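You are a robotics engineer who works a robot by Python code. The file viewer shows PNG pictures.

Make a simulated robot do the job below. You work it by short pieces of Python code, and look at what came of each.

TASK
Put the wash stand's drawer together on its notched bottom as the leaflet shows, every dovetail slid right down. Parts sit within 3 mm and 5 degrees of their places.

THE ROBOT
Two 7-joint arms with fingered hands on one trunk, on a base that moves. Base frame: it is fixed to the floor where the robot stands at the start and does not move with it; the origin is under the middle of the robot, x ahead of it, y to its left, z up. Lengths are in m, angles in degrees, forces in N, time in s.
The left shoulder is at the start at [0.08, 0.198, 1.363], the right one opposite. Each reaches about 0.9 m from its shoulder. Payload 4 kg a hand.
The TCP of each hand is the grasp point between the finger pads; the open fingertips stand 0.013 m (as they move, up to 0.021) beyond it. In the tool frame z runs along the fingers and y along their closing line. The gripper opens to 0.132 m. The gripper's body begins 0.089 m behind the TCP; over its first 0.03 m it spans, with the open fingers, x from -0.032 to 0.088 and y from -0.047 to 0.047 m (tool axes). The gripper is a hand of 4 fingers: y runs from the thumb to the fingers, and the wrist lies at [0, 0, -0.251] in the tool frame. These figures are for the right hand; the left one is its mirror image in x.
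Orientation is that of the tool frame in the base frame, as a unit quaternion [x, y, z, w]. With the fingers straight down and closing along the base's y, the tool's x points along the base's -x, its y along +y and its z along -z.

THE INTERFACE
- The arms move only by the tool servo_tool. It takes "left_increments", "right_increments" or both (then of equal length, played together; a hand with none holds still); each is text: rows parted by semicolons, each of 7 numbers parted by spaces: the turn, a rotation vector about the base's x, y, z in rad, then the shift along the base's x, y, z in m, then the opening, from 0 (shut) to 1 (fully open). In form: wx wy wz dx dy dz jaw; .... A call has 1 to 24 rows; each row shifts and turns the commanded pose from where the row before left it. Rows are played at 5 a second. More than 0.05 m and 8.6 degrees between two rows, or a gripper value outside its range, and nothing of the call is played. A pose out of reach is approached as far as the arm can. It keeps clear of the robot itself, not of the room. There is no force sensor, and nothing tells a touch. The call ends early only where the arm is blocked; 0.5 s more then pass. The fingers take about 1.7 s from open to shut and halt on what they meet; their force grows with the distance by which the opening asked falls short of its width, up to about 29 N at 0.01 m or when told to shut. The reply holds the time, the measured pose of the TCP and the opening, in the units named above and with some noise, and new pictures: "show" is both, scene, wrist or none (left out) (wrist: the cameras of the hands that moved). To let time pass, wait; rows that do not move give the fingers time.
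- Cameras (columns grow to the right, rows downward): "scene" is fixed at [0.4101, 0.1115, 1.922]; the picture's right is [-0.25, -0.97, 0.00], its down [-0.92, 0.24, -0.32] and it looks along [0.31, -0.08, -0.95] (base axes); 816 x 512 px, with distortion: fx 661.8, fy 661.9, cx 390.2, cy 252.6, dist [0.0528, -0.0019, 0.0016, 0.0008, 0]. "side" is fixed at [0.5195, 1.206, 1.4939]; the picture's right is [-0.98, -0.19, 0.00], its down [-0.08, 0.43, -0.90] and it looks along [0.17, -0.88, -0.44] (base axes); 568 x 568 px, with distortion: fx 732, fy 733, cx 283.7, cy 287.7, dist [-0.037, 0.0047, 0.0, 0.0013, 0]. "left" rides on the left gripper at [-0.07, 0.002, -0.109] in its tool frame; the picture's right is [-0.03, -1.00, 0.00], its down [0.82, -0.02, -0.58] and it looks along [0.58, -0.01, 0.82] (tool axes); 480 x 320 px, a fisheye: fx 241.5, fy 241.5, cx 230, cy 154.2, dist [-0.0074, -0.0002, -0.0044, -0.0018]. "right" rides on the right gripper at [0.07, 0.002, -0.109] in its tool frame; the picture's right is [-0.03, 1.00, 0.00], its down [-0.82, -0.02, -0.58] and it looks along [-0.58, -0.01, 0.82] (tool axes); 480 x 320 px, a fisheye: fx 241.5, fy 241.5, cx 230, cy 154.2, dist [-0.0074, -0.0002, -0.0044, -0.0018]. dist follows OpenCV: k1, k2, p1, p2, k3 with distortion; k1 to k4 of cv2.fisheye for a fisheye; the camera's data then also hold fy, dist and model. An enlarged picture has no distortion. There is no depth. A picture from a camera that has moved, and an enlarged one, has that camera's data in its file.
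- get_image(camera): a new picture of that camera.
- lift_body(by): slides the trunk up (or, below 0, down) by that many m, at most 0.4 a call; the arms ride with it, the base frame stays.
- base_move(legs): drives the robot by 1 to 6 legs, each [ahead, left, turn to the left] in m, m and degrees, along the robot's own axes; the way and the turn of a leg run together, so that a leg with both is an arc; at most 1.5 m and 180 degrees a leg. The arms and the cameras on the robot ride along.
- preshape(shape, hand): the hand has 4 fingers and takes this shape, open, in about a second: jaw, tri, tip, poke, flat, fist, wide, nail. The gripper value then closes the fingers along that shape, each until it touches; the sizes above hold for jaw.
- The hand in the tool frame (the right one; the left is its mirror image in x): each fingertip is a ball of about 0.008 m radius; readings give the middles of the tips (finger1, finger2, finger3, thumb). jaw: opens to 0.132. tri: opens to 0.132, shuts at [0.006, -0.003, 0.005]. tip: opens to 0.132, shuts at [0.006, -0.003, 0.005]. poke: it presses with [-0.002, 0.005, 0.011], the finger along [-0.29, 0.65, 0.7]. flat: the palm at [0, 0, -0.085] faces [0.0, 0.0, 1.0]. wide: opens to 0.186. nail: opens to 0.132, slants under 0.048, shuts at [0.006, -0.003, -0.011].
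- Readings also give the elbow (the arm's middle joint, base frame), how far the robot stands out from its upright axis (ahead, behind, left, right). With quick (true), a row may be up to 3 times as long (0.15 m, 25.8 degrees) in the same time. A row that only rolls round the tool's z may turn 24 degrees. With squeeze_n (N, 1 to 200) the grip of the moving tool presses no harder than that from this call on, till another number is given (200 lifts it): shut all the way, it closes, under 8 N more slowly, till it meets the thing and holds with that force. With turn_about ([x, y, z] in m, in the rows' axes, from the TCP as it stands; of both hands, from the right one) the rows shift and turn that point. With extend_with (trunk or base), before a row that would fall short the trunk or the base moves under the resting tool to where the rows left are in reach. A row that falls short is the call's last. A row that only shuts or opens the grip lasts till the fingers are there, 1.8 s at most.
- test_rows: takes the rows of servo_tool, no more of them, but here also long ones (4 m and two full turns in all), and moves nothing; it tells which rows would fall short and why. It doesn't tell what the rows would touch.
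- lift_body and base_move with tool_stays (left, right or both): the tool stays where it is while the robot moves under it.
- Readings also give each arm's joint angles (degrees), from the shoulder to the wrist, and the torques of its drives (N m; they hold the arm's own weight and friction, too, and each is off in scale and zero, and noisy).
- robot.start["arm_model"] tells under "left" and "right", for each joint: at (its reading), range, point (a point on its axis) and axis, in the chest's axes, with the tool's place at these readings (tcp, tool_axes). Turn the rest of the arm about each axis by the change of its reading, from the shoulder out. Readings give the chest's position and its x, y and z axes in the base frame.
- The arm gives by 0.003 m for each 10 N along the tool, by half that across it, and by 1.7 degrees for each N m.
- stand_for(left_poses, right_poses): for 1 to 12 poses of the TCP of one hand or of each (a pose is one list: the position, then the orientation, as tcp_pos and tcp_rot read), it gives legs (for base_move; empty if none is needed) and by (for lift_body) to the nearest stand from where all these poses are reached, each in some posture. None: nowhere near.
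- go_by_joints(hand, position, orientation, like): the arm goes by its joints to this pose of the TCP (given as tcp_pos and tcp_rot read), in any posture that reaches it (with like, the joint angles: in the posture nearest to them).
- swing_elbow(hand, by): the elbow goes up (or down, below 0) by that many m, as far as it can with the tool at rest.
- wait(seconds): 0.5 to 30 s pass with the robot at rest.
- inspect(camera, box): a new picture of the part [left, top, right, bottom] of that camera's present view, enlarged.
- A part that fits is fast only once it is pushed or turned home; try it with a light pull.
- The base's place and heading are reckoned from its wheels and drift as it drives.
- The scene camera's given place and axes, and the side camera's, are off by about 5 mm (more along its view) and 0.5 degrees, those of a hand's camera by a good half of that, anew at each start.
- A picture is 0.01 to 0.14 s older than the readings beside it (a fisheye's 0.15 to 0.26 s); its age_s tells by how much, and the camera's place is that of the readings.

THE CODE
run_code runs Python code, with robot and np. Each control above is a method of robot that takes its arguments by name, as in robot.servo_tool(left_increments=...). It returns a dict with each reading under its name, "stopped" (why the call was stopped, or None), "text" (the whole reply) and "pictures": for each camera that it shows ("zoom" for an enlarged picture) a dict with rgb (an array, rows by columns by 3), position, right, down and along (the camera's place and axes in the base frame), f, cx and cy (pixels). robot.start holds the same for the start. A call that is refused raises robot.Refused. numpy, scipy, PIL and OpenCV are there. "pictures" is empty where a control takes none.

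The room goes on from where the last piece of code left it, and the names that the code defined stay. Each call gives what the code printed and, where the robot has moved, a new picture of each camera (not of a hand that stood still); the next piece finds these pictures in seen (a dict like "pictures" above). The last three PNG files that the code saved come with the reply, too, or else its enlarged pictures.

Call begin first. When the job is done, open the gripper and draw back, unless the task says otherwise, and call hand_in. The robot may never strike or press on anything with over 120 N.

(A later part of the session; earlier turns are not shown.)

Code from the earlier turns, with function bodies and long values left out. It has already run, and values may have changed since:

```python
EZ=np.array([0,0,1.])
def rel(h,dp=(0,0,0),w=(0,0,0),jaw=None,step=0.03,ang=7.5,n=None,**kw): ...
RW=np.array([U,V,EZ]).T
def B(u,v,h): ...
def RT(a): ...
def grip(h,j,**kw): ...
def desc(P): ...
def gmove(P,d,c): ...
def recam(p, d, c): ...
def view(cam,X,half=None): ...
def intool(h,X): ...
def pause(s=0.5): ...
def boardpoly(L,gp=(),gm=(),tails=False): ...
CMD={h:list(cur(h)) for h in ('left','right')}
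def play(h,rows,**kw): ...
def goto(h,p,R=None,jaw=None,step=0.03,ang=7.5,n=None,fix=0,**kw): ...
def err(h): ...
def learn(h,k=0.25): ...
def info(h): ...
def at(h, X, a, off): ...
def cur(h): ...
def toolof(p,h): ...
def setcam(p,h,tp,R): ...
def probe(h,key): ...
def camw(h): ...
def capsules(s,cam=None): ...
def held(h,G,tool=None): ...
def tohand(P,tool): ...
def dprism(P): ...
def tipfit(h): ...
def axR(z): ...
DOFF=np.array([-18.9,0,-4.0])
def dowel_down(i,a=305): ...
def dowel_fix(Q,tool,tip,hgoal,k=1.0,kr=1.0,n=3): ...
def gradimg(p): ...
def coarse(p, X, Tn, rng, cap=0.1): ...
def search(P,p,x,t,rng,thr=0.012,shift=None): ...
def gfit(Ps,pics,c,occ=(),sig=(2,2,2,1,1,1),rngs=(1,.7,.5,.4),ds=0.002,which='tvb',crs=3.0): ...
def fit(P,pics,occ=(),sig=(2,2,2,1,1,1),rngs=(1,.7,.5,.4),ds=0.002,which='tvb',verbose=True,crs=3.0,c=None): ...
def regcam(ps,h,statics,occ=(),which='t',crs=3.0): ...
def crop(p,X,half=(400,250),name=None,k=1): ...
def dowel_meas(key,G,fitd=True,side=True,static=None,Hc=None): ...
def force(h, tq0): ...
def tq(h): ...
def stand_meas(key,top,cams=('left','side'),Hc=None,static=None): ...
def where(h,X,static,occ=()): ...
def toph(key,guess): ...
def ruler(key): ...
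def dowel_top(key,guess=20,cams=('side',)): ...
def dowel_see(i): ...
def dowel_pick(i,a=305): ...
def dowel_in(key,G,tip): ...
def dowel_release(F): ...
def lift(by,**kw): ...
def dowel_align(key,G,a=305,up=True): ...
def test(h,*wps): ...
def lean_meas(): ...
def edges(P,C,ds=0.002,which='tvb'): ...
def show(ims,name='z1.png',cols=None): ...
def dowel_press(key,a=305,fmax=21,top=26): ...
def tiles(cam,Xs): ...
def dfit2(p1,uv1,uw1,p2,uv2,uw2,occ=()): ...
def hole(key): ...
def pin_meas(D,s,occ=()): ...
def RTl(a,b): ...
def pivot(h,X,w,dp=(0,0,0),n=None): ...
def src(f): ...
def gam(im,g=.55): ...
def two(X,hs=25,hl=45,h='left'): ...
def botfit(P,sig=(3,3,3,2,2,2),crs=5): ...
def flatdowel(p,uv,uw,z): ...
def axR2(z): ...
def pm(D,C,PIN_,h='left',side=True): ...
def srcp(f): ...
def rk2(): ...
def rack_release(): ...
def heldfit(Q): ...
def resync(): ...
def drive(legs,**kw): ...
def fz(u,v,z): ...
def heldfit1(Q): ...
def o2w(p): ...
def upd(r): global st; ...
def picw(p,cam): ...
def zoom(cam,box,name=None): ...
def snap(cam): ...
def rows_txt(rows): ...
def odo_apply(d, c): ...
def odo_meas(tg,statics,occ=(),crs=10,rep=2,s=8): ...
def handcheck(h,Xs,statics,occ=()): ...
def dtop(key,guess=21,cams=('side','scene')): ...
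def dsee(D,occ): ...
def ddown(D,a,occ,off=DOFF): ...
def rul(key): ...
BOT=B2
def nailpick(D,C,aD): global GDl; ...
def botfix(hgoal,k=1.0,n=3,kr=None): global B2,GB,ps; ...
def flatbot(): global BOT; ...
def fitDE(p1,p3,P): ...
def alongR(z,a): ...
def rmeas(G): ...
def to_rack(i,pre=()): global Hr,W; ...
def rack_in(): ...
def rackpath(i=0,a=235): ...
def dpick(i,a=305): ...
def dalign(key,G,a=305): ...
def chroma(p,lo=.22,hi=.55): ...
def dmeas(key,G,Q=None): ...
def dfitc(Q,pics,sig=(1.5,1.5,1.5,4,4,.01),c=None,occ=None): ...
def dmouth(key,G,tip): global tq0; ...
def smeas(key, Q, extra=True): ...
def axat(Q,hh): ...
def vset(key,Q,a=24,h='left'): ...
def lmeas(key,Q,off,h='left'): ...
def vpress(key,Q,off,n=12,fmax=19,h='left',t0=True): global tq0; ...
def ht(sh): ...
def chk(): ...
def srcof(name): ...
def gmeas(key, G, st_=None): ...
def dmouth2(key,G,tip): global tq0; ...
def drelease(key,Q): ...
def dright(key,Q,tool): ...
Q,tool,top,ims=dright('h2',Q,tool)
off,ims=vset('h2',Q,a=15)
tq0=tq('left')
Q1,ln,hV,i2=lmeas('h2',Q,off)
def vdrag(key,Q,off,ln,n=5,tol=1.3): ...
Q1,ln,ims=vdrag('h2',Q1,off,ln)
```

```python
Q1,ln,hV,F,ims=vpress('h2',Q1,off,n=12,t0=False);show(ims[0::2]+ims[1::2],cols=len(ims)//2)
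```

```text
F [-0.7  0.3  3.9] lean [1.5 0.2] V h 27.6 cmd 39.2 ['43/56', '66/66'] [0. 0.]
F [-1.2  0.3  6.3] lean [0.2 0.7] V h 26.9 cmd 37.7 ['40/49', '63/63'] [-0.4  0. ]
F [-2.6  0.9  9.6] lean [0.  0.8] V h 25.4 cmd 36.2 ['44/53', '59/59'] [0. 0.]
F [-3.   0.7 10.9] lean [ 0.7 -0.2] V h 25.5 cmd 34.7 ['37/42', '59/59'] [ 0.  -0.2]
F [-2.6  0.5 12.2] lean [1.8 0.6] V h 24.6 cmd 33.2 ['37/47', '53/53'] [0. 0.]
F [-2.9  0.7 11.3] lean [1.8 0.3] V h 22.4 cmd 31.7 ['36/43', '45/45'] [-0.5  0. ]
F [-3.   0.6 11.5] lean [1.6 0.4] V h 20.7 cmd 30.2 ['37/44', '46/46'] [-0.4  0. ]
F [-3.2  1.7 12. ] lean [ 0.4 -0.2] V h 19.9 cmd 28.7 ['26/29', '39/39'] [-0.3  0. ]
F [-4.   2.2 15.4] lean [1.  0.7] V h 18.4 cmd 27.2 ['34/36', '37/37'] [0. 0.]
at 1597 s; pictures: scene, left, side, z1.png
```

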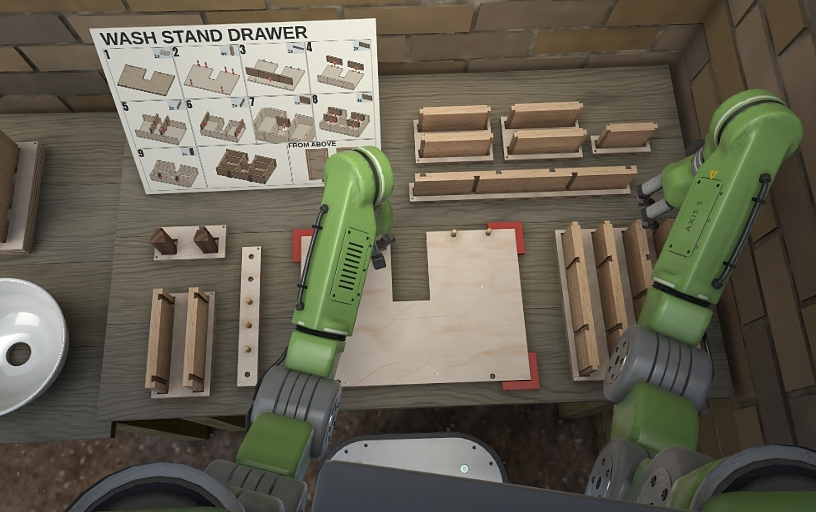

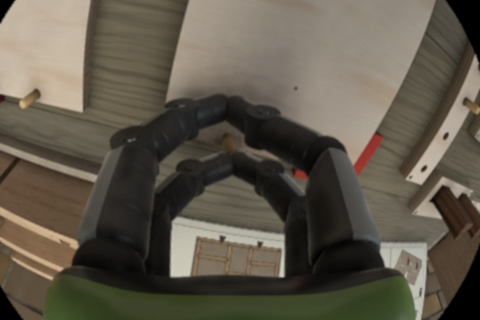

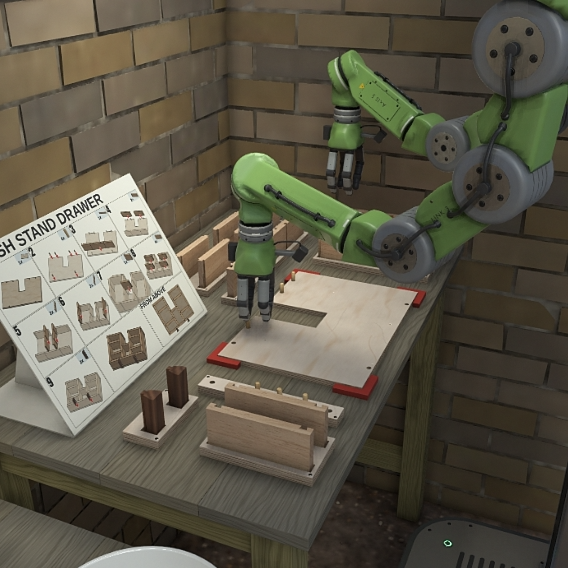

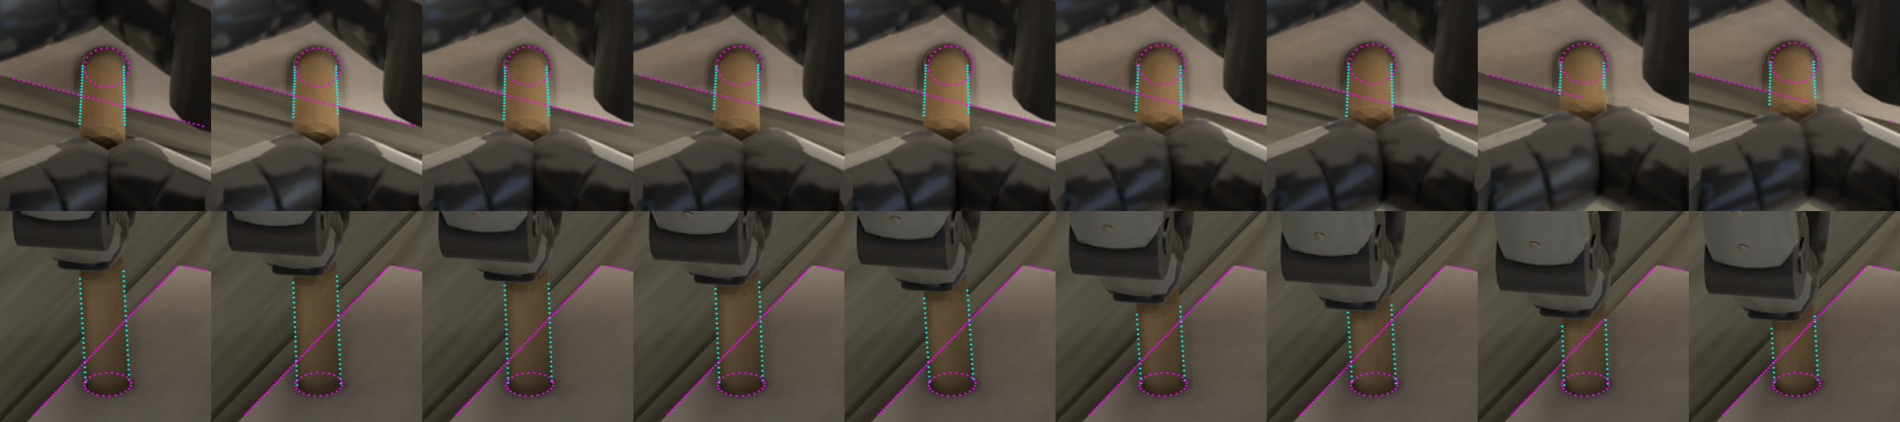

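```python
def vup(key):
    rel('left',EZ*.012,step=.002);rel('left',EZ*.02,step=.005);pause();Q2,i2=dtop(key,cams=('side',));return Q2,i2
def dalign2(key,G,a=305):
    Hc=hole(key);goto('left',*at('left',Hc+[0,0,.07],a,G['t']*1000));pause();learn('left',.4)
    goto('left',*at('left',Hc+[0,0,.043],a,G['t']*1000),step=.008,ang=5);pause();info('left')
    Q,tool,tip,ims=dmeas(key,G);G=tohand(Q,tool);Q,tool,tip,ims=dmeas(key,G);G=tohand(Q,tool)
    dowel_fix(Q,tool,tip,9.5,kr=.85,n=4)
    Q,tool,tip,ims=dmeas(key,G);G=tohand(Q,tool)
    for k in range(5):
        dowel_fix(Q,tool,tip,3,k=.7,kr=0,n=2)
        Q,tool,tip,i2=gmeas(key,G)
        if np.hypot(*tip[:2])<.5 and tip[2]<4: break
    return G,tip,ims+i2
Q2,i0=vup('h2')
if (Q2['t']-hole('h2'))[2]<.0203:
    rel('left',EZ*.05,step=.02);grip('left',.2)
    goto('left',B(.05,.15,.12),RT(305));pause()
    G=dpick(2,305);G,tip,ims=dalign2('h1',G,305);show(i0+ims)
else: show(i0)
```

```text
h2 top [-0.22 -0.06 19.42] zlean [-0.4 -0.1] ['63/69']
left uvh [ 25.5 253.8  18.9] yaw 305.37 lean 0.04 0.11 err [ 0.  -0.2 -0.4] [ 0.09 -0.04  0.32] w 0.027 q [10.3, -23.2, 50.2, 73.5, 136.2, 124.8, -18.3] chest 1.3681
dowel top in tool [-18.93   0.43  -4.75] ['62/67']
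tips [-0.018, 0.0116, 0.0039] [-0.0178, -0.0086, 0.0037]
left uvh [133.4 123.8  37.7] yaw 304.71 lean -0.11 0.04 err [-1.3 -0.  -0.6] [ 0.04  0.11 -0.29] w 0.0037 q [-8.5, 3.4, 39.4, 57.4, 136.3, 124.6, 0.0] chest 1.3687999999999998
h1 tip [ 0.47 -0.23 13.75] top [ 0.03  0.33 43.75] lean [-0.8  1.1] ['45/45'] ['31/33', '56/67'] intool [-18.3   0.7  -6.4]
h1 tip [ 0.46 -0.22 13.77] top [ 0.11  0.33 43.76] lean [-0.7  1. ] ['47/49'] ['32/32', '57/67'] intool [-18.3   0.6  -6.4]
h1 tip [0.03 0.74 9.58] top [-0.15  0.74 39.58] lean [-0.3  0. ] ['45/45'] ['26/33', '52/65'] intool [-18.5   0.7  -6.9]
h1 tip [ 0.08 -0.56  3.03] lean [-0.4  0.1] ['41/42'] | side says tip [ 0.22 -1.07  2.66] lean [-1.3  2.3] ['59/63']
h1 tip [-0.13  0.08  4.27] lean [-0.2  0.1] ['43/43'] | side says tip [0.19 0.06 3.58] lean [-1.1  1.9] ['61/67']
h1 tip [0.5  1.17 1.78] lean [-0.2  0.1] ['40/41'] | side says tip [0.49 0.68 1.86] lean [-0.8  1.4] ['62/68']
h1 tip [-0.8  -0.64  3.91] lean [-0.3  0.2] ['41/41'] | side says tip [-0.75 -0.91  3.23] lean [-1.1  2.1] ['61/67']
h1 tip [ 0.44 -0.3   1.88] lean [-0.2  0. ] ['43/44'] | side says tip [ 0.5  -0.77  1.87] lean [-0.9  1.6] ['57/66']
at 1625 s; pictures: scene, left, side, z1.png
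```

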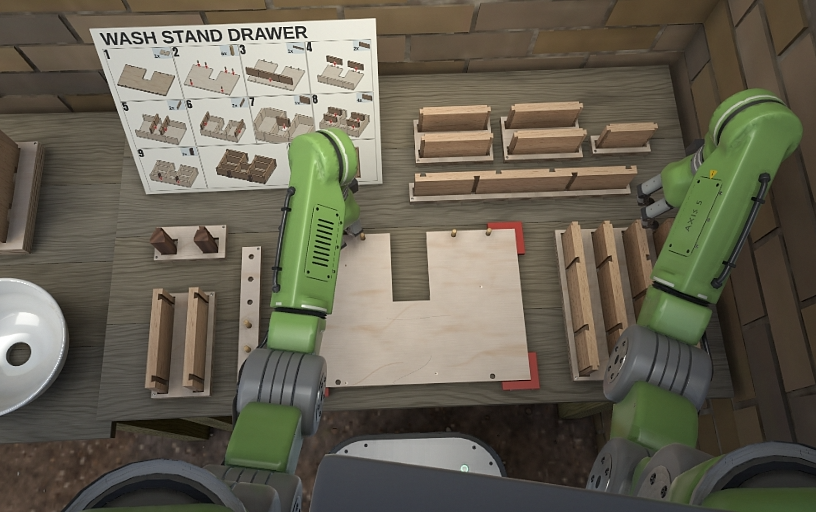

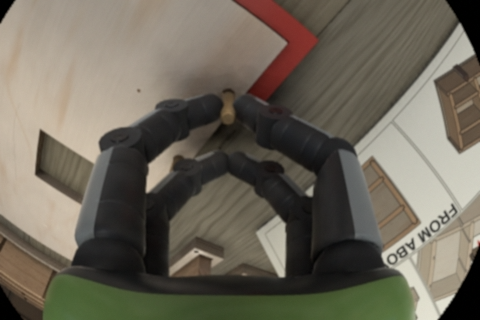

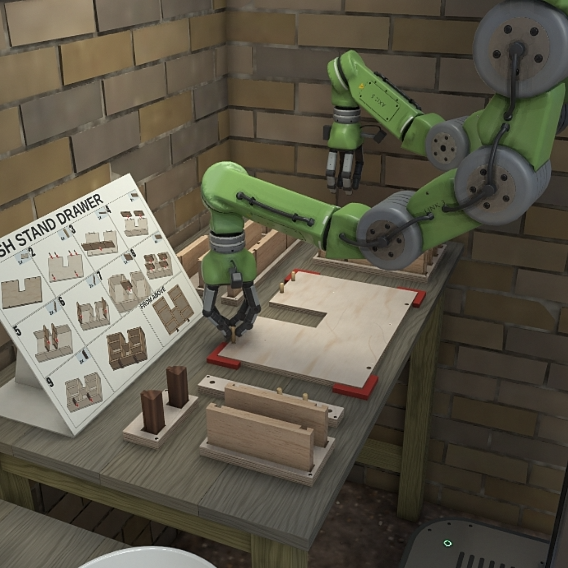

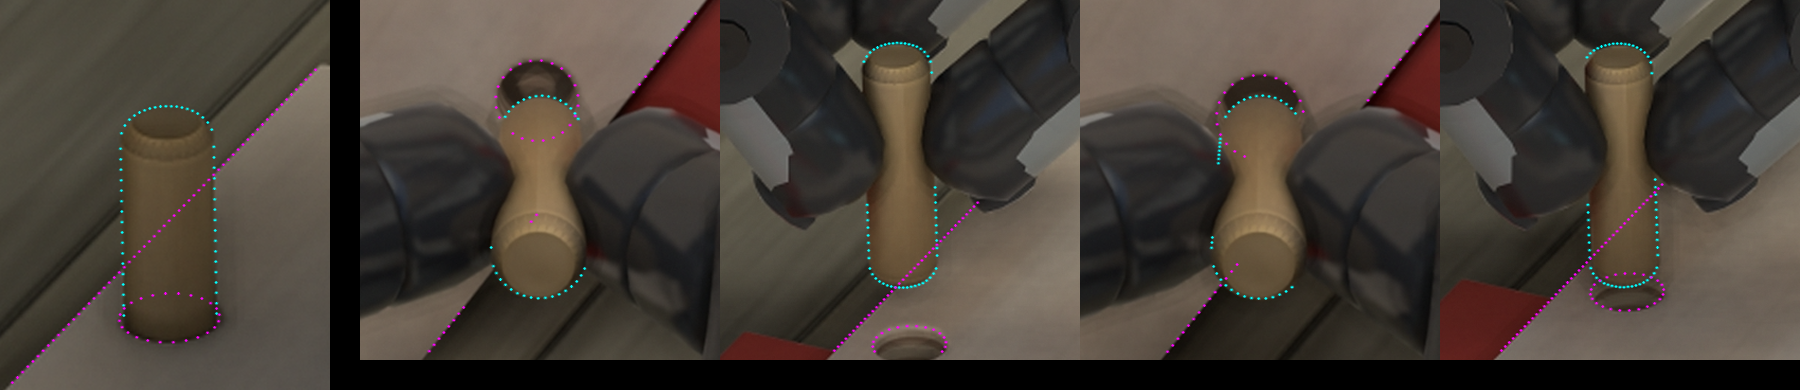

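```python
Q,tip,F,ims=dmouth2('h1',G,tip)
if tip[2]<-1.5:
    Q,tool,top,i2=drelease('h1',Q);ims+=i2
show(ims[0::2]+ims[1::2],cols=len(ims)//2)
```

```text
h1 tip [-0.59 -0.37  0.92] lean [-0.2  0.1] ['29/31'] | side says tip [-0.73  1.26 -0.43] lean [ 0.2 -2.5] ['52/66']
   F [0.3 0.1 0.1]
h1 tip [-0.55 -0.39 -0.51] lean [-0.2  0. ] ['30/34'] | side says tip [-0.39  0.34 -1.65] lean [0.2 0.3] ['44/48']
   F [-0.  -0.1  2. ]
h1 tip [-0.43  1.15 -1.86] lean [-0.2  0. ] ['30/30'] | side says tip [-0.48  0.66 -1.87] lean [-0.4  1.3] ['44/50']
   F [-1.   0.2  3.7]
[[-0.0175, 0.0171, 0.0048], [0.0182, 0.0163, 0.0046], [0.0174, -0.0171, 0.0054], [-0.019, -0.0172, 0.0057]]
h1 top [ 1.02 -1.8  25.88] lean [ 1.6 -1.6] ['44/44'] ['22/85', '77/87'] intool [-16.7   0.2   1.4]
at 1632 s; pictures: scene, left, side, z1.png
```

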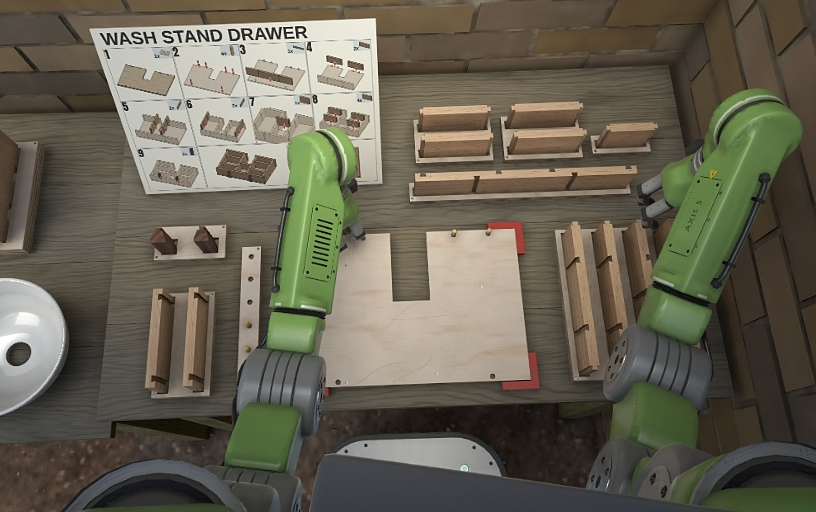

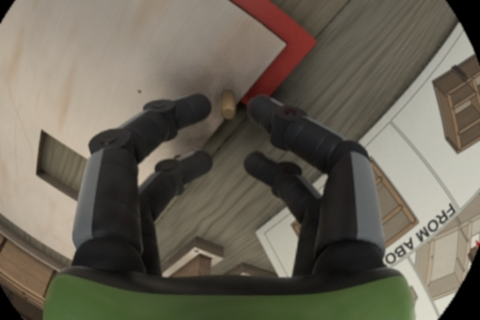

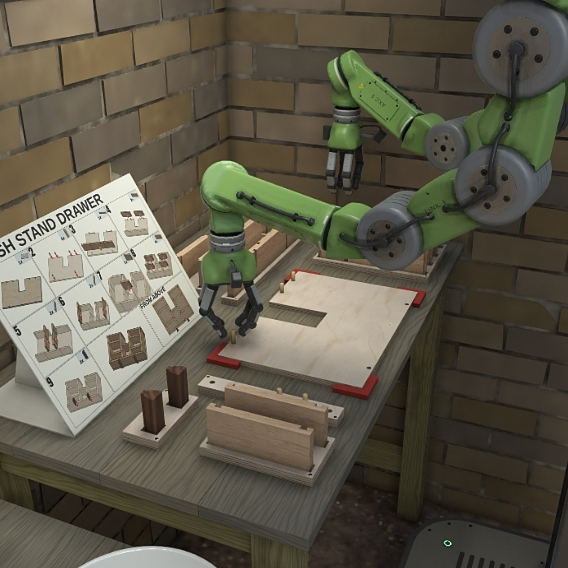

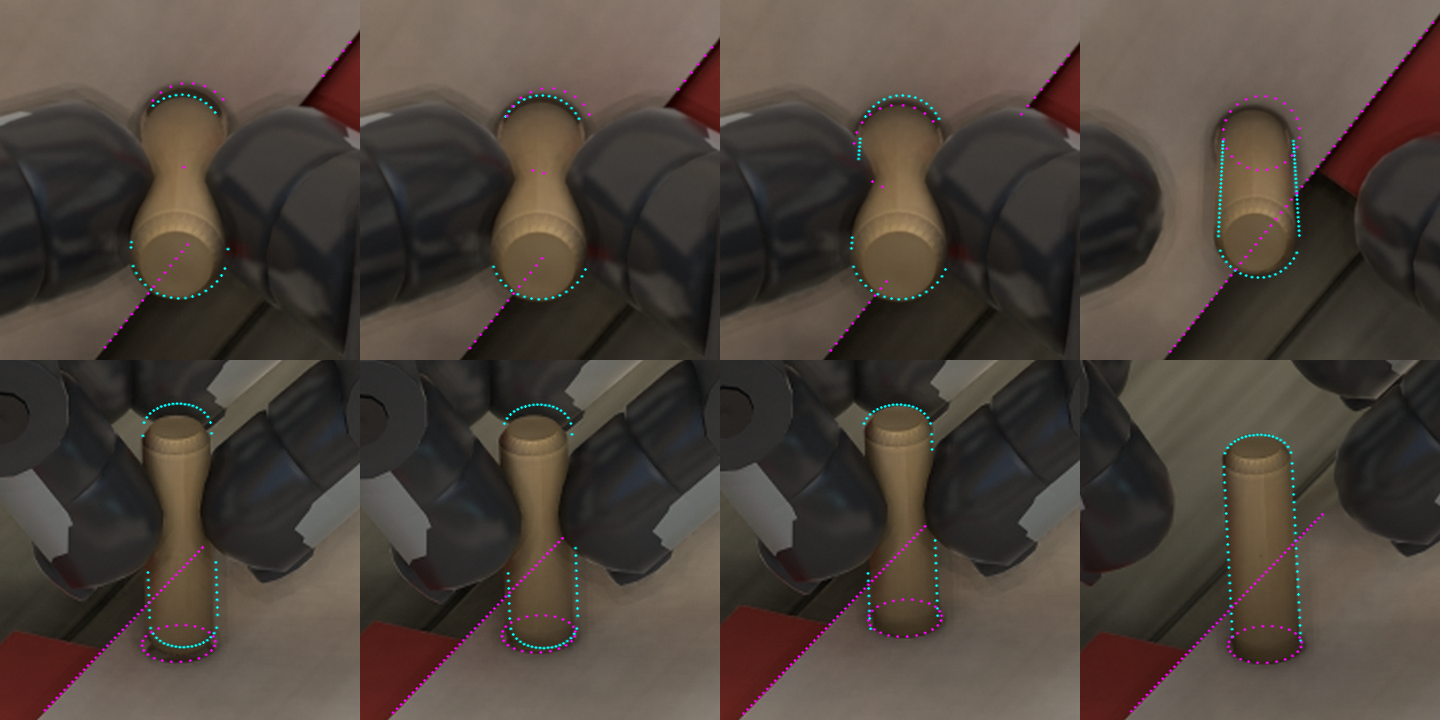

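```python
def dlook(key):
    Hc=hole(key);grip('left',.2);rel('left',EZ*.022,n=3);goto('left',*at('left',Hc+[0,0,.048],CMD['left'][1],[-14,0,13]),n=3);pause()
    Q=dict(sh='dowel',t=Hc+[0,0,.0275],R=RW);Q,tool,top,i1=smeas(key,Q);Q,tool,top,i1=smeas(key,Q)
    return Q,tool,top,i1
def vtouch(key,Q,a):
    global tq0
    off,ims=vset(key,Q,a=a);tq0=tq('left')
    for k in range(4):
        rel('left',-EZ*.0012,n=2);pause();F=force('left',tq0);print(np.round(F,1))
        if F[2]>1.3: break
    Q1,ln,hV,i2=lmeas(key,Q,off);print('lean',ln,hV,Q1['inl'])
    Q1,ln,i3=vdrag(key,Q1,off,ln)
    return Q1,off,ln,ims+i2+i3
Q,tool,top,i1=dlook('h1')
Q1,off,ln,ims=vtouch('h1',Q,15);ims=i1+ims;show(ims[0::2]+ims[1::2],cols=len(ims)//2)
```

```text
h1 top [ 0.16  0.34 27.13] lean [0.8 0.6] ['68/71'] ['67/88', '88/91'] intool [-12.9  -1.4  33.4]
h1 top [ 0.14  0.37 27.15] lean [0.8 0.6] ['68/71'] ['68/88', '89/91'] intool [-12.9  -1.4  33.4]
off [17.6   -0.315 12.6  ]
left uvh [105.6 134.1  43.1] yaw 15.17 lean 0.20 0.17 err [-0.3  0.1 -0.7] [ 0.16 -0.2   0.17] w 0.0 q [-7.8, 0.2, 33.5, 71.5, 130.9, 132.8, 64.4] chest 1.3687999999999998
h1 top [ 0.28 -0.11 26.41] lean [0.3 0.9] ['18/31'] ['51/62', '72/72'] intool [17.3  0.2 16.6]
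   top-V [-0.32  0.06  3.27]
h1 top [ 0.62 -0.72 27.53] lean [0.3 0.9] ['27/30'] ['45/54', '69/69'] intool [18.4  0.7 14.1]
   top-V [ 0.61 -0.13  1.9 ]
h1 top [-0.05  0.51 27.04] lean [0.3 0.9] ['30/34'] ['50/62', '70/70'] intool [17.4  1.  14.7]
   top-V [-0.03  1.53  2.03]
h1 top [ 0.46 -0.46 26.07] lean [0.3 0.8] ['25/35'] ['45/58', '69/69'] intool [17.8  0.4 16. ]
   top-V [ 0.12 -0.13  2.27]
[0.  0.  0.1]
[-0.5 -0.   2.4]
lean [0.6919 0.4568] 28.0 ['47/60', '66/66']
at 1648 s; pictures: scene, left, side, z1.png
```

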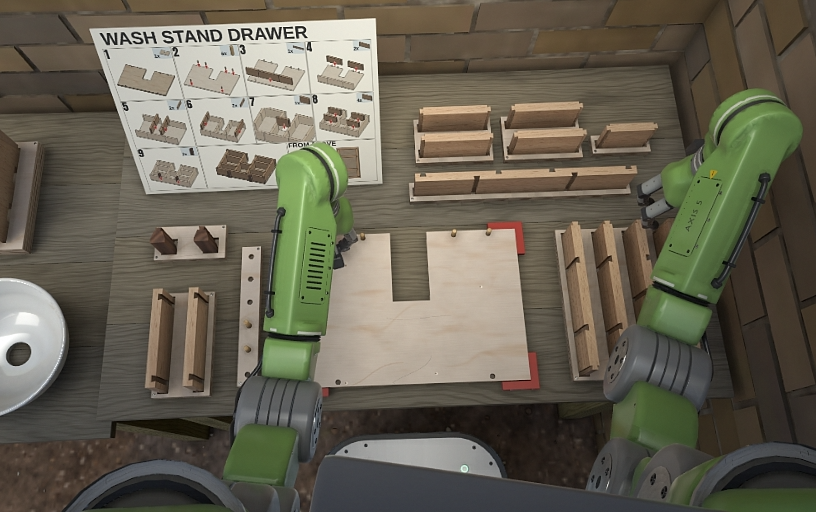

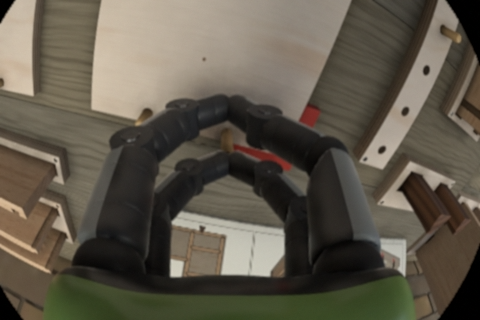

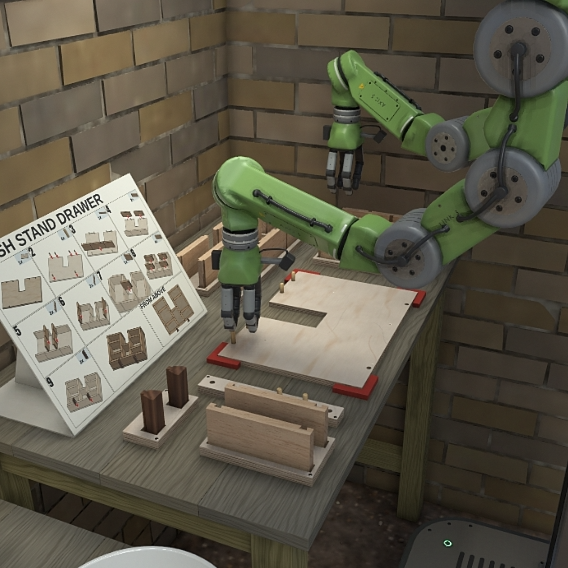

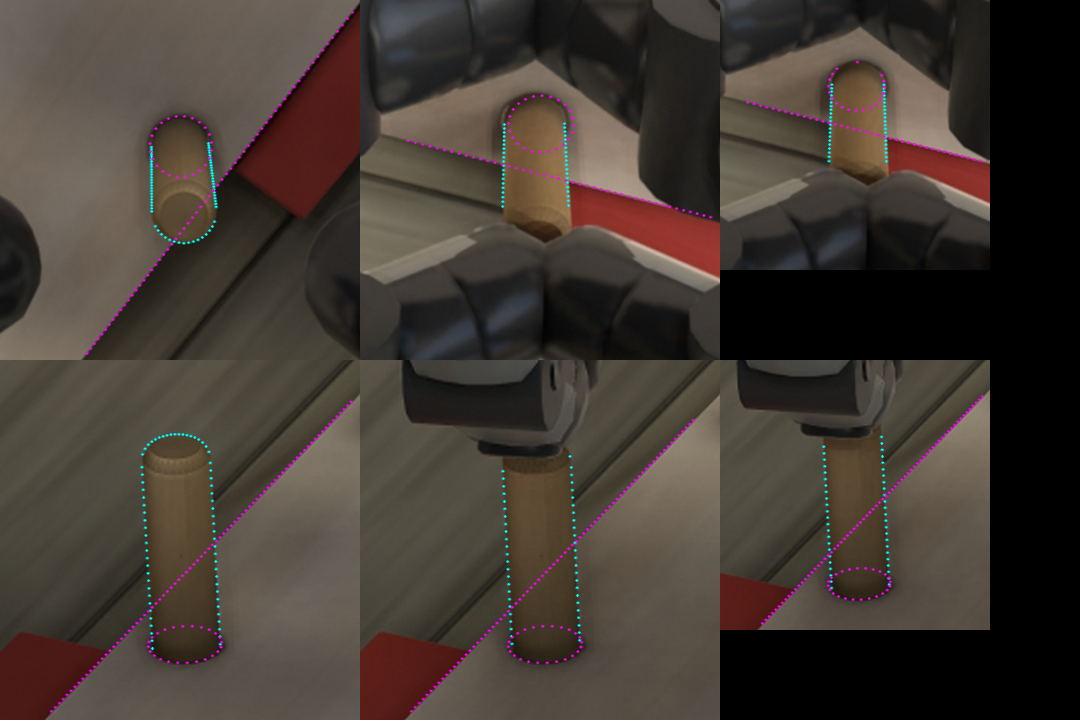

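```python
Q1,ln,hV,F,ims=vpress('h1',Q1,off,n=13,t0=False);show(ims[0::2]+ims[1::2],cols=len(ims)//2)
```

```text
F [-1.5  0.1  4.8] lean [1.2 0.5] V h 27.1 cmd 38.0 ['48/60', '63/63'] [0. 0.]
F [-1.6  0.3  6.7] lean [-0.   0.6] V h 27.1 cmd 36.5 ['38/52', '63/63'] [-0.3  0. ]
F [-2.2  0.3  8.4] lean [-0.1  0.4] V h 25.6 cmd 35.0 ['37/48', '59/60'] [0. 0.]
F [-3.4  0.1 12.5] lean [ 1.  -0.6] V h 24.6 cmd 33.5 ['46/53', '57/57'] [0. 0.]
F [-3.4  0.3 13.1] lean [ 1.1 -0.3] V h 24.1 cmd 32.0 ['36/47', '51/51'] [-0.3  0. ]
F [-4.2  0.3 12.4] lean [0.5 1.1] V h 20.3 cmd 30.5 ['36/46', '42/42'] [-0.3  0. ]
F [-3.   0.6 11.5] lean [0.1 2.1] V h 19.6 cmd 29.0 ['32/36', '37/37'] [ 0.  -0.2]
at 1658 s; pictures: scene, left, side, z1.png
```

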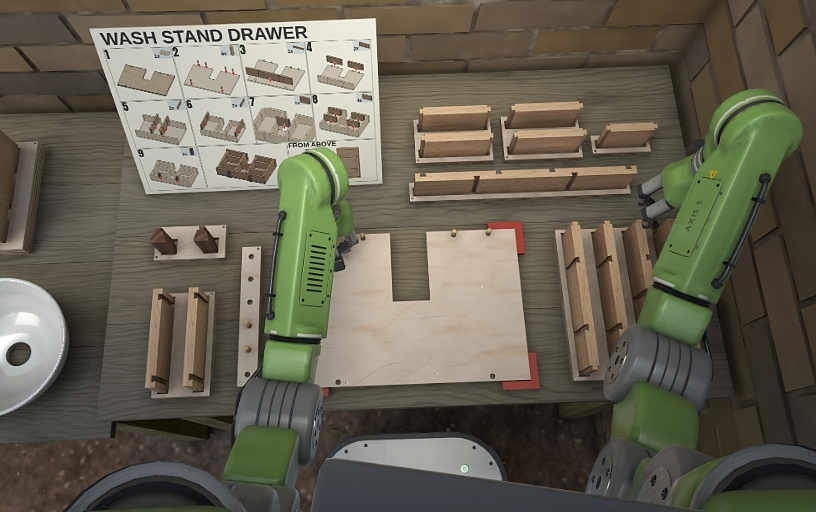

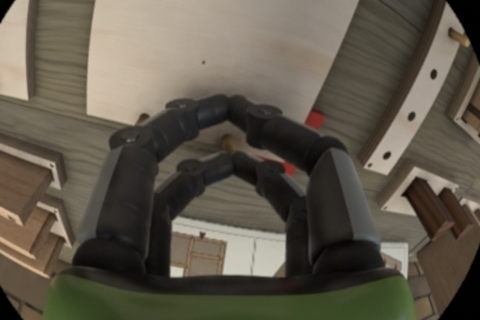

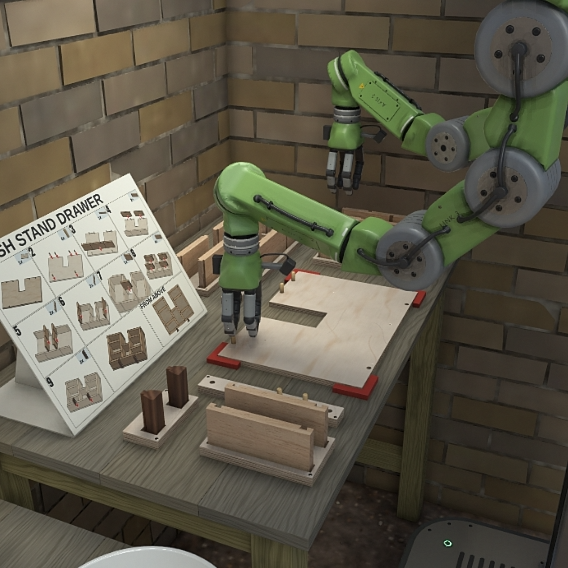

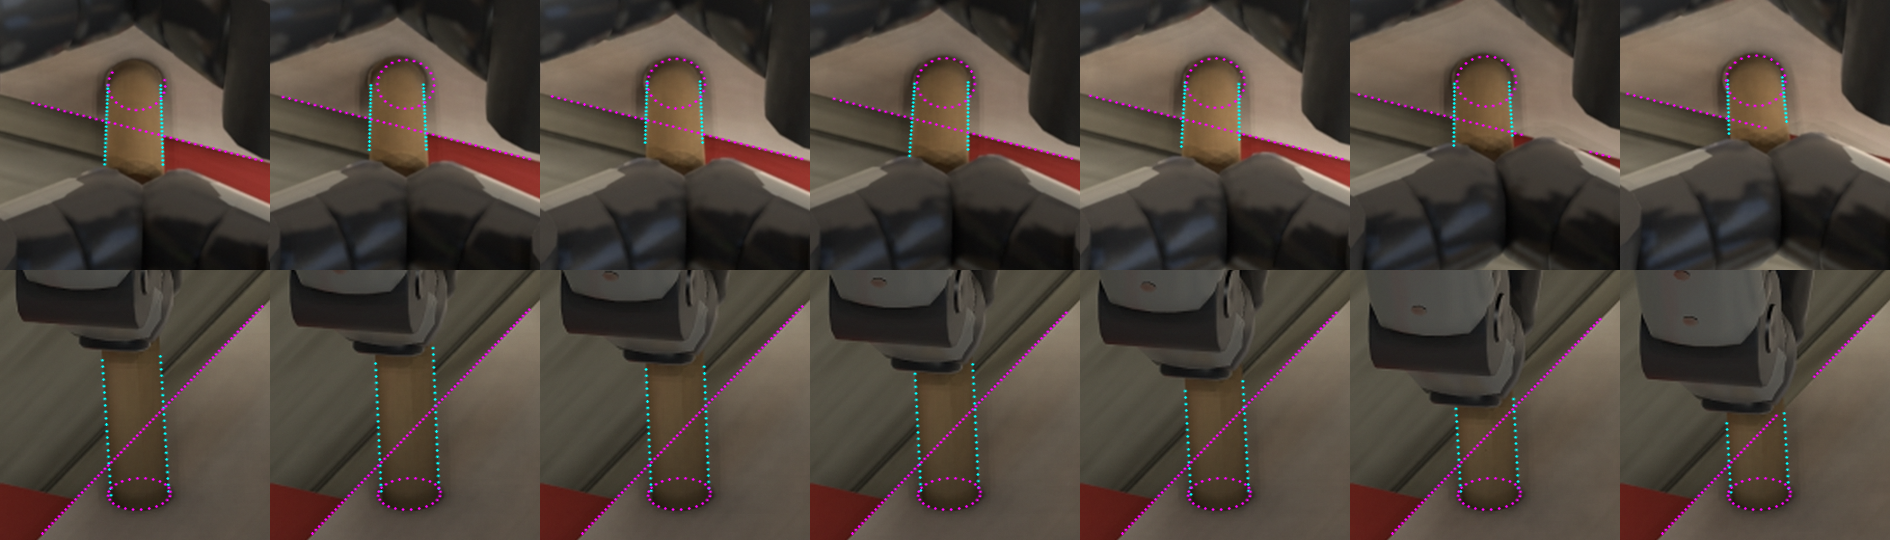

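```python
for k in range(3):
    rel('left',-EZ*.0012,n=2);pause();F=force('left',tq0);print(np.round(F,1))
    if F[2]>14.5: break
Q2,i0=vup('h1');show(i0)
rel('left',EZ*.05,step=.02);grip('left',.2);goto('left',B(.02,.2,.12),RT(305));pause();info('left')
```

```text
[-2.7  1.  11.2]
[-3.4  1.2 13.9]
[-5.1  1.8 19. ]
h1 top [-0.24 -0.04 19.33] zlean [-0.5 -0. ] ['66/69']
left uvh [ 18.  200.6 119.5] yaw 305.06 lean -0.04 -0.11 err [-2.   0.6 -0.5] [-0.11  0.04  0.06] w 0.0272 q [1.5, -34.0, 73.0, 72.2, 122.8, 144.4, -23.3] chest 1.3737
at 1670 s; pictures: scene, left, side, z1.png
```

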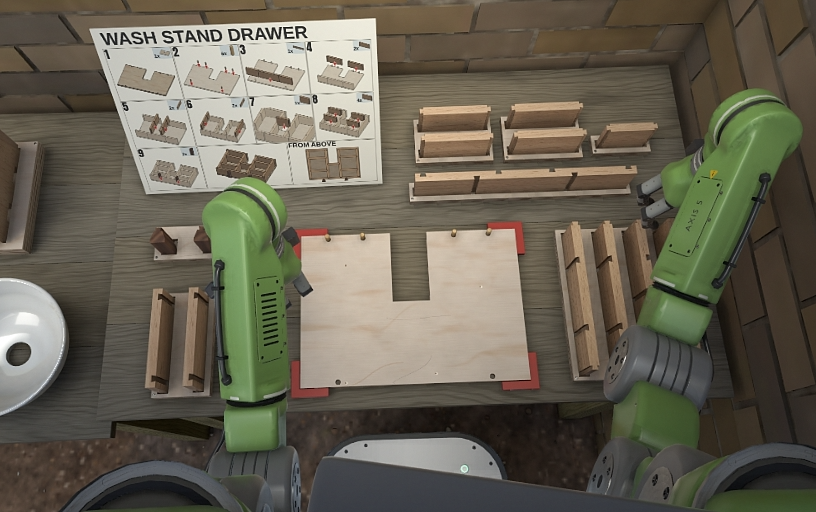

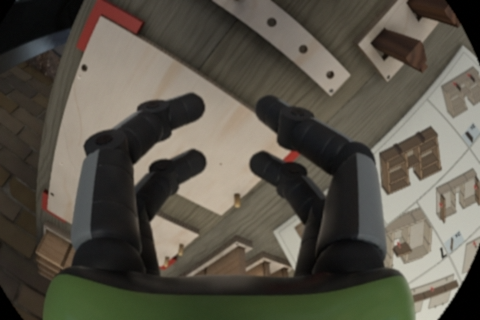

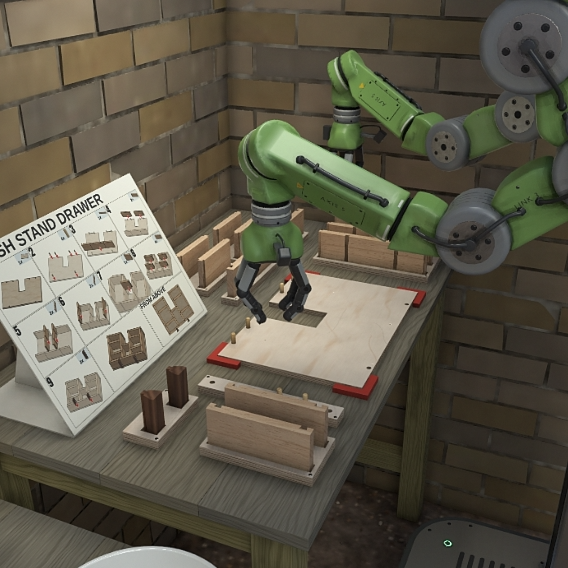

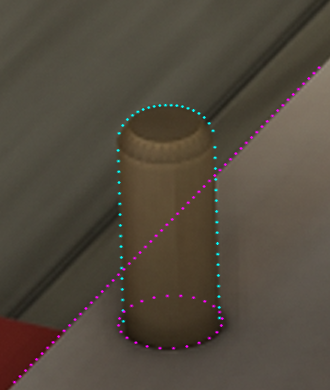

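```python
rel('left',-EZ*.03,n=2);lift(.04);info('left');info('right')
ps=flatbot();print(desc(BOT))
for key in ('h6','h5'):
    Hc=hole(key)
    for a in (305,330):
        test('left',at('left',B(-.025,.27,.06),305,DOFF),at('left',Hc+[0,0,.07],a,DOFF),at('left',Hc+[0,0,.028],a,DOFF),at('left',Hc+[0,0,.045],15,[17.6,0,12.6]),at('left',Hc+[0,0,.015],15,[17.6,0,12.6]))
```

```text
trunk 1.4108
left uvh [ 18.4 202.5 128.9] yaw 305.06 lean -0.04 -0.11 err [-1.   1.5  1.1] [-0.06  0.03  0.03] w 0.0272 q [1.6, -31.8, 66.4, 73.8, 126.9, 138.9, -19.2] chest 1.4108
right uvh [  98.5 -390.1  172.9] yaw 180.25 lean -0.25 0.20 err [-0.8  0.6  2.6] [-0.07 -0.01  0.  ] w 0.0265 q [24.0, 7.9, 40.1, 67.1, 114.5, 154.5, -0.2] chest 1.4108
bottom top uvh [ 0.29 -0.31 -0.05] yaw 0.07 zlean(u,v) -0.02 0.00 | sd [0.02 0.02 0.03] [0.01 0.01 0.01] | in ['157/185', '198/225', '144/151', '214/243', '175/179', '175/211', '164/209']
top uvh [ 0.29 -0.31  0.  ] yaw 0.07 zlean(u,v) 0.00 0.00
test left [-139. -130.   28.] every row is in reach
test left [-139. -130.   28.] every row is in reach
test left [-139.  120.   28.] every row is in reach
test left [-139.  120.   28.] every row is in reach
at 1673 s; pictures: scene, right, left, side, 3405_zoom.png, 3406_zoom.png, 3407_zoom.png
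```

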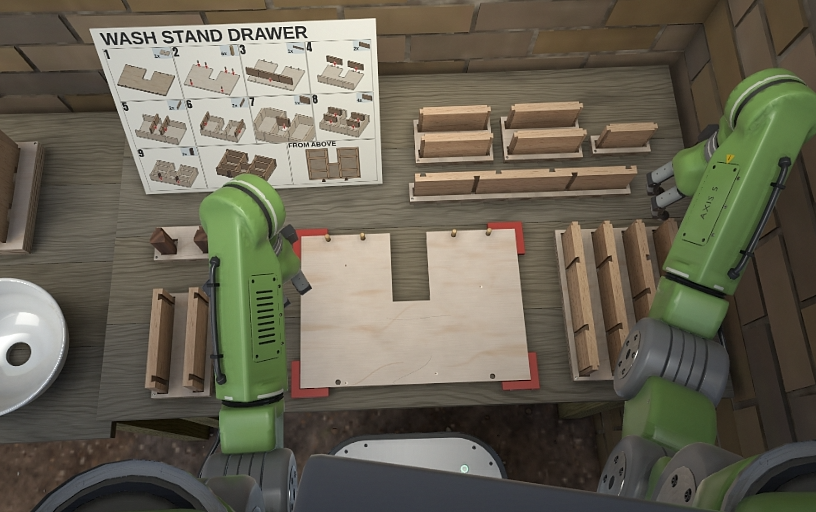

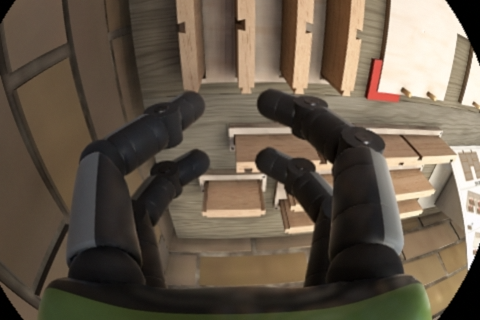

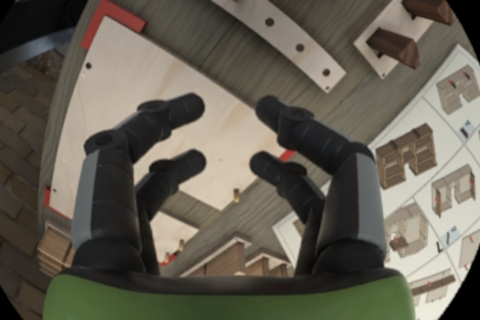

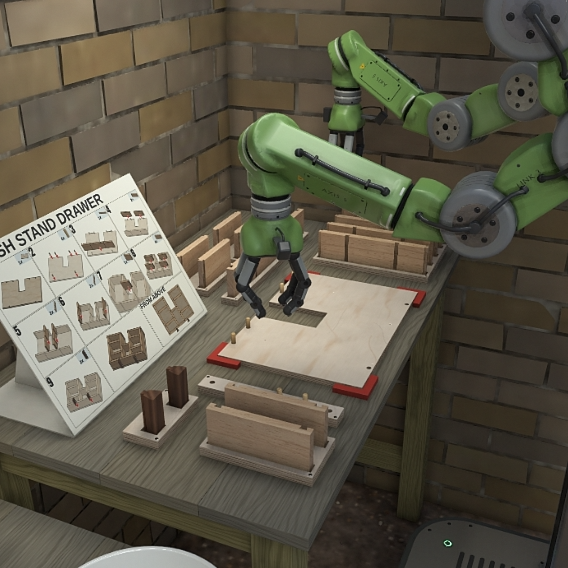

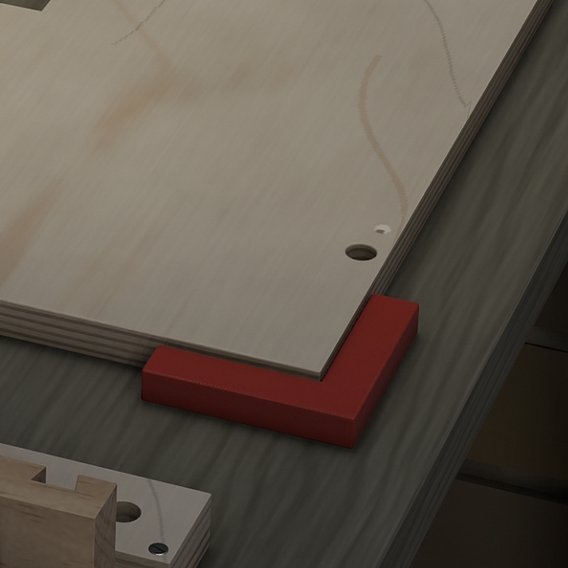

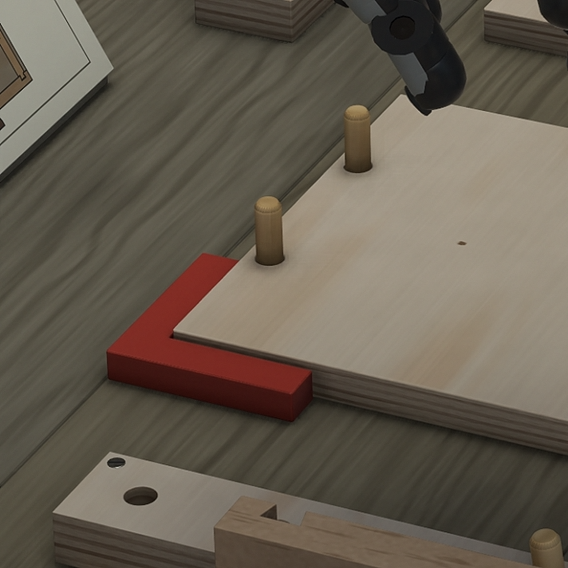

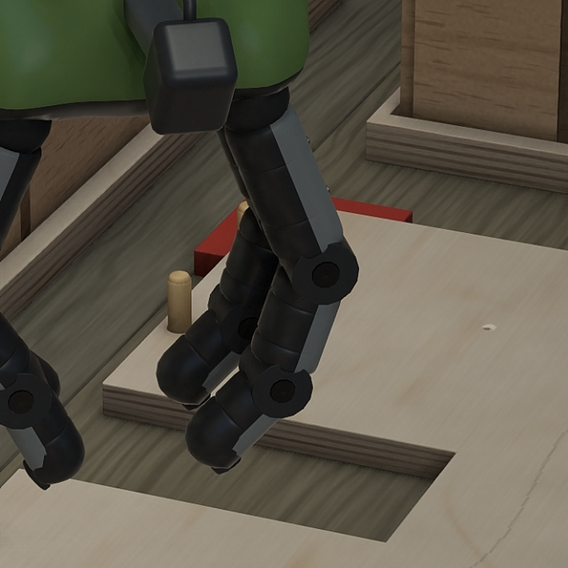

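```python
G=dpick(3,305)
goto('left',*at('left',B(-.06,.05,.08),305,G['t']*1000))
G,tip,ims=dalign2('h6',G,305);show(ims)
```

```text
left uvh [-13.2 254.9  20. ] yaw 305.12 lean -0.15 -0.06 err [-1.1 -0.9  0.5] [-0.05  0.13  0.1 ] w 0.0273 q [11.8, -29.7, 48.6, 75.3, 141.7, 115.5, -14.7] chest 1.4108
dowel top in tool [-18.93  -0.46  -2.41] ['53/67']
tips [-0.0175, 0.0095, 0.0049] [-0.0179, -0.0108, 0.0052]
left uvh [-112.5 -142.3   40.4] yaw 305.12 lean -0.15 -0.06 err [-0.8 -0.9 -0.2] [-0.06  0.15  0.12] w 0.003 q [-58.0, -8.3, 36.5, 70.1, 138.2, 121.6, 51.6] chest 1.4139999999999997
h6 tip [-0.75 -2.14 15.32] top [ 0.43 -0.17 45.24] lean [2.2 3.8] ['37/38'] ['30/33', '50/67'] intool [-19.1  -1.4  -3.4]
h6 tip [-0.75 -2.13 15.33] top [ 0.45 -0.16 45.24] lean [2.3 3.8] ['37/39'] ['32/33', '52/67'] intool [-19.1  -1.4  -3.4]
h6 tip [-0.19  1.01  9.84] top [-0.04  0.67 39.84] lean [ 0.3 -0.7] ['31/31'] ['23/28', '49/69'] intool [-19.3  -1.4  -3.9]
h6 tip [0.47 0.61 3.46] lean [ 0.2 -0.6] ['26/26'] | side says tip [ 0.61 -0.21  3.13] lean [-0.5  2.4] ['62/64']
h6 tip [-0.68  0.12  2.79] lean [ 0.4 -0.6] ['20/20'] | side says tip [-0.55 -0.67  2.4 ] lean [-0.4  2.4] ['63/65']
h6 tip [-0.66  0.04  2.8 ] lean [ 0.4 -0.6] ['22/23'] | side says tip [-0.54 -0.76  2.4 ] lean [-0.4  2.4] ['64/65']
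h6 tip [0.29 0.12 3.05] lean [ 0.2 -0.6] ['25/28'] | side says tip [ 0.43 -0.74  2.79] lean [-0.5  2.5] ['64/66']
at 1693 s; pictures: scene, left, side, z1.png
```

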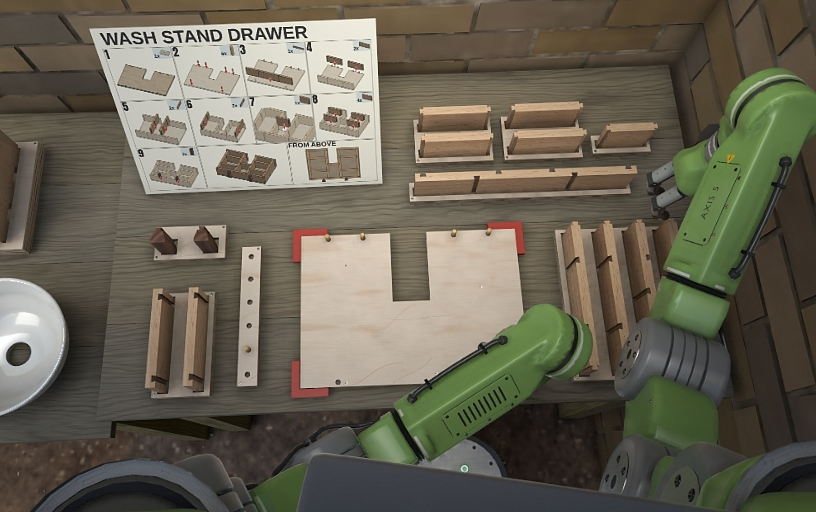

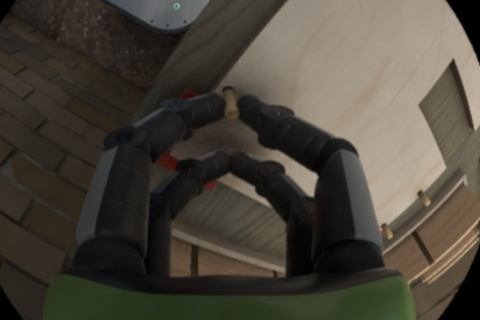

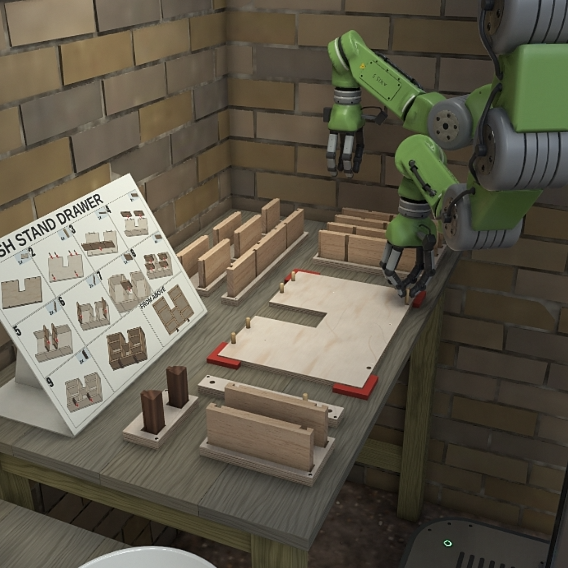

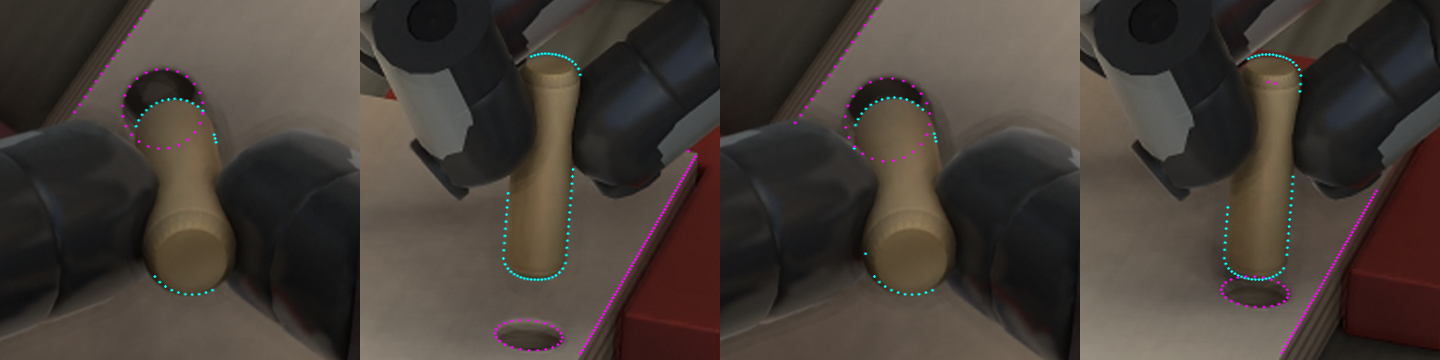

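```python
Q,tip,F,ims=dmouth2('h6',G,tip)
if tip[2]<-1.2:
    Q,tool,top,i2=drelease('h6',Q);ims+=i2
    Q,tool,top,i2=dlook('h6');ims+=i2
info('left');show(ims[0::2]+ims[1::2],cols=len(ims)//2)
```

```text
h6 tip [0.01 0.15 0.24] lean [ 0.2 -0.6] ['17/19'] | side says tip [-0.12 -0.38 -0.05] lean [0.3 1.3] ['69/71']
   F [-0.3 -0.2 -0.1]
h6 tip [ 0.21  1.14 -1.87] lean [ 0.4 -0.5] ['18/21'] | side says tip [-0.04 -0.65 -0.74] lean [-0.1  3. ] ['54/57']
   F [-0.8  1.8  3.3]
[[-0.0181, 0.0169, 0.0058], [0.0182, 0.0178, 0.0049], [0.0177, -0.0162, 0.0055], [-0.0187, -0.0172, 0.0049]]
h6 top [-0.01  1.53 29.12] lean [0.7 0.8] ['30/30'] ['100/102', '88/98'] intool [-18.7  -0.8   2.3]
h6 top [ 0.13  1.13 28.88] lean [0.9 0.4] ['45/49'] ['96/100', '76/95'] intool [-13.6   1.8  33.8]
h6 top [ 0.06  1.45 29.05] lean [0.8 0.5] ['43/48'] ['96/100', '78/97'] intool [-13.8   1.7  33.5]
left uvh [-115.6 -137.3   62. ] yaw 305.11 lean 2.00 3.52 err [-1.1  0.3  1.4] [ 0.32 -0.05  0.06] w 0.0266 q [-60.1, -9.2, 40.4, 69.4, 130.3, 128.7, 48.7] chest 1.4139999999999997
at 1703 s; pictures: scene, left, side, z1.png
```

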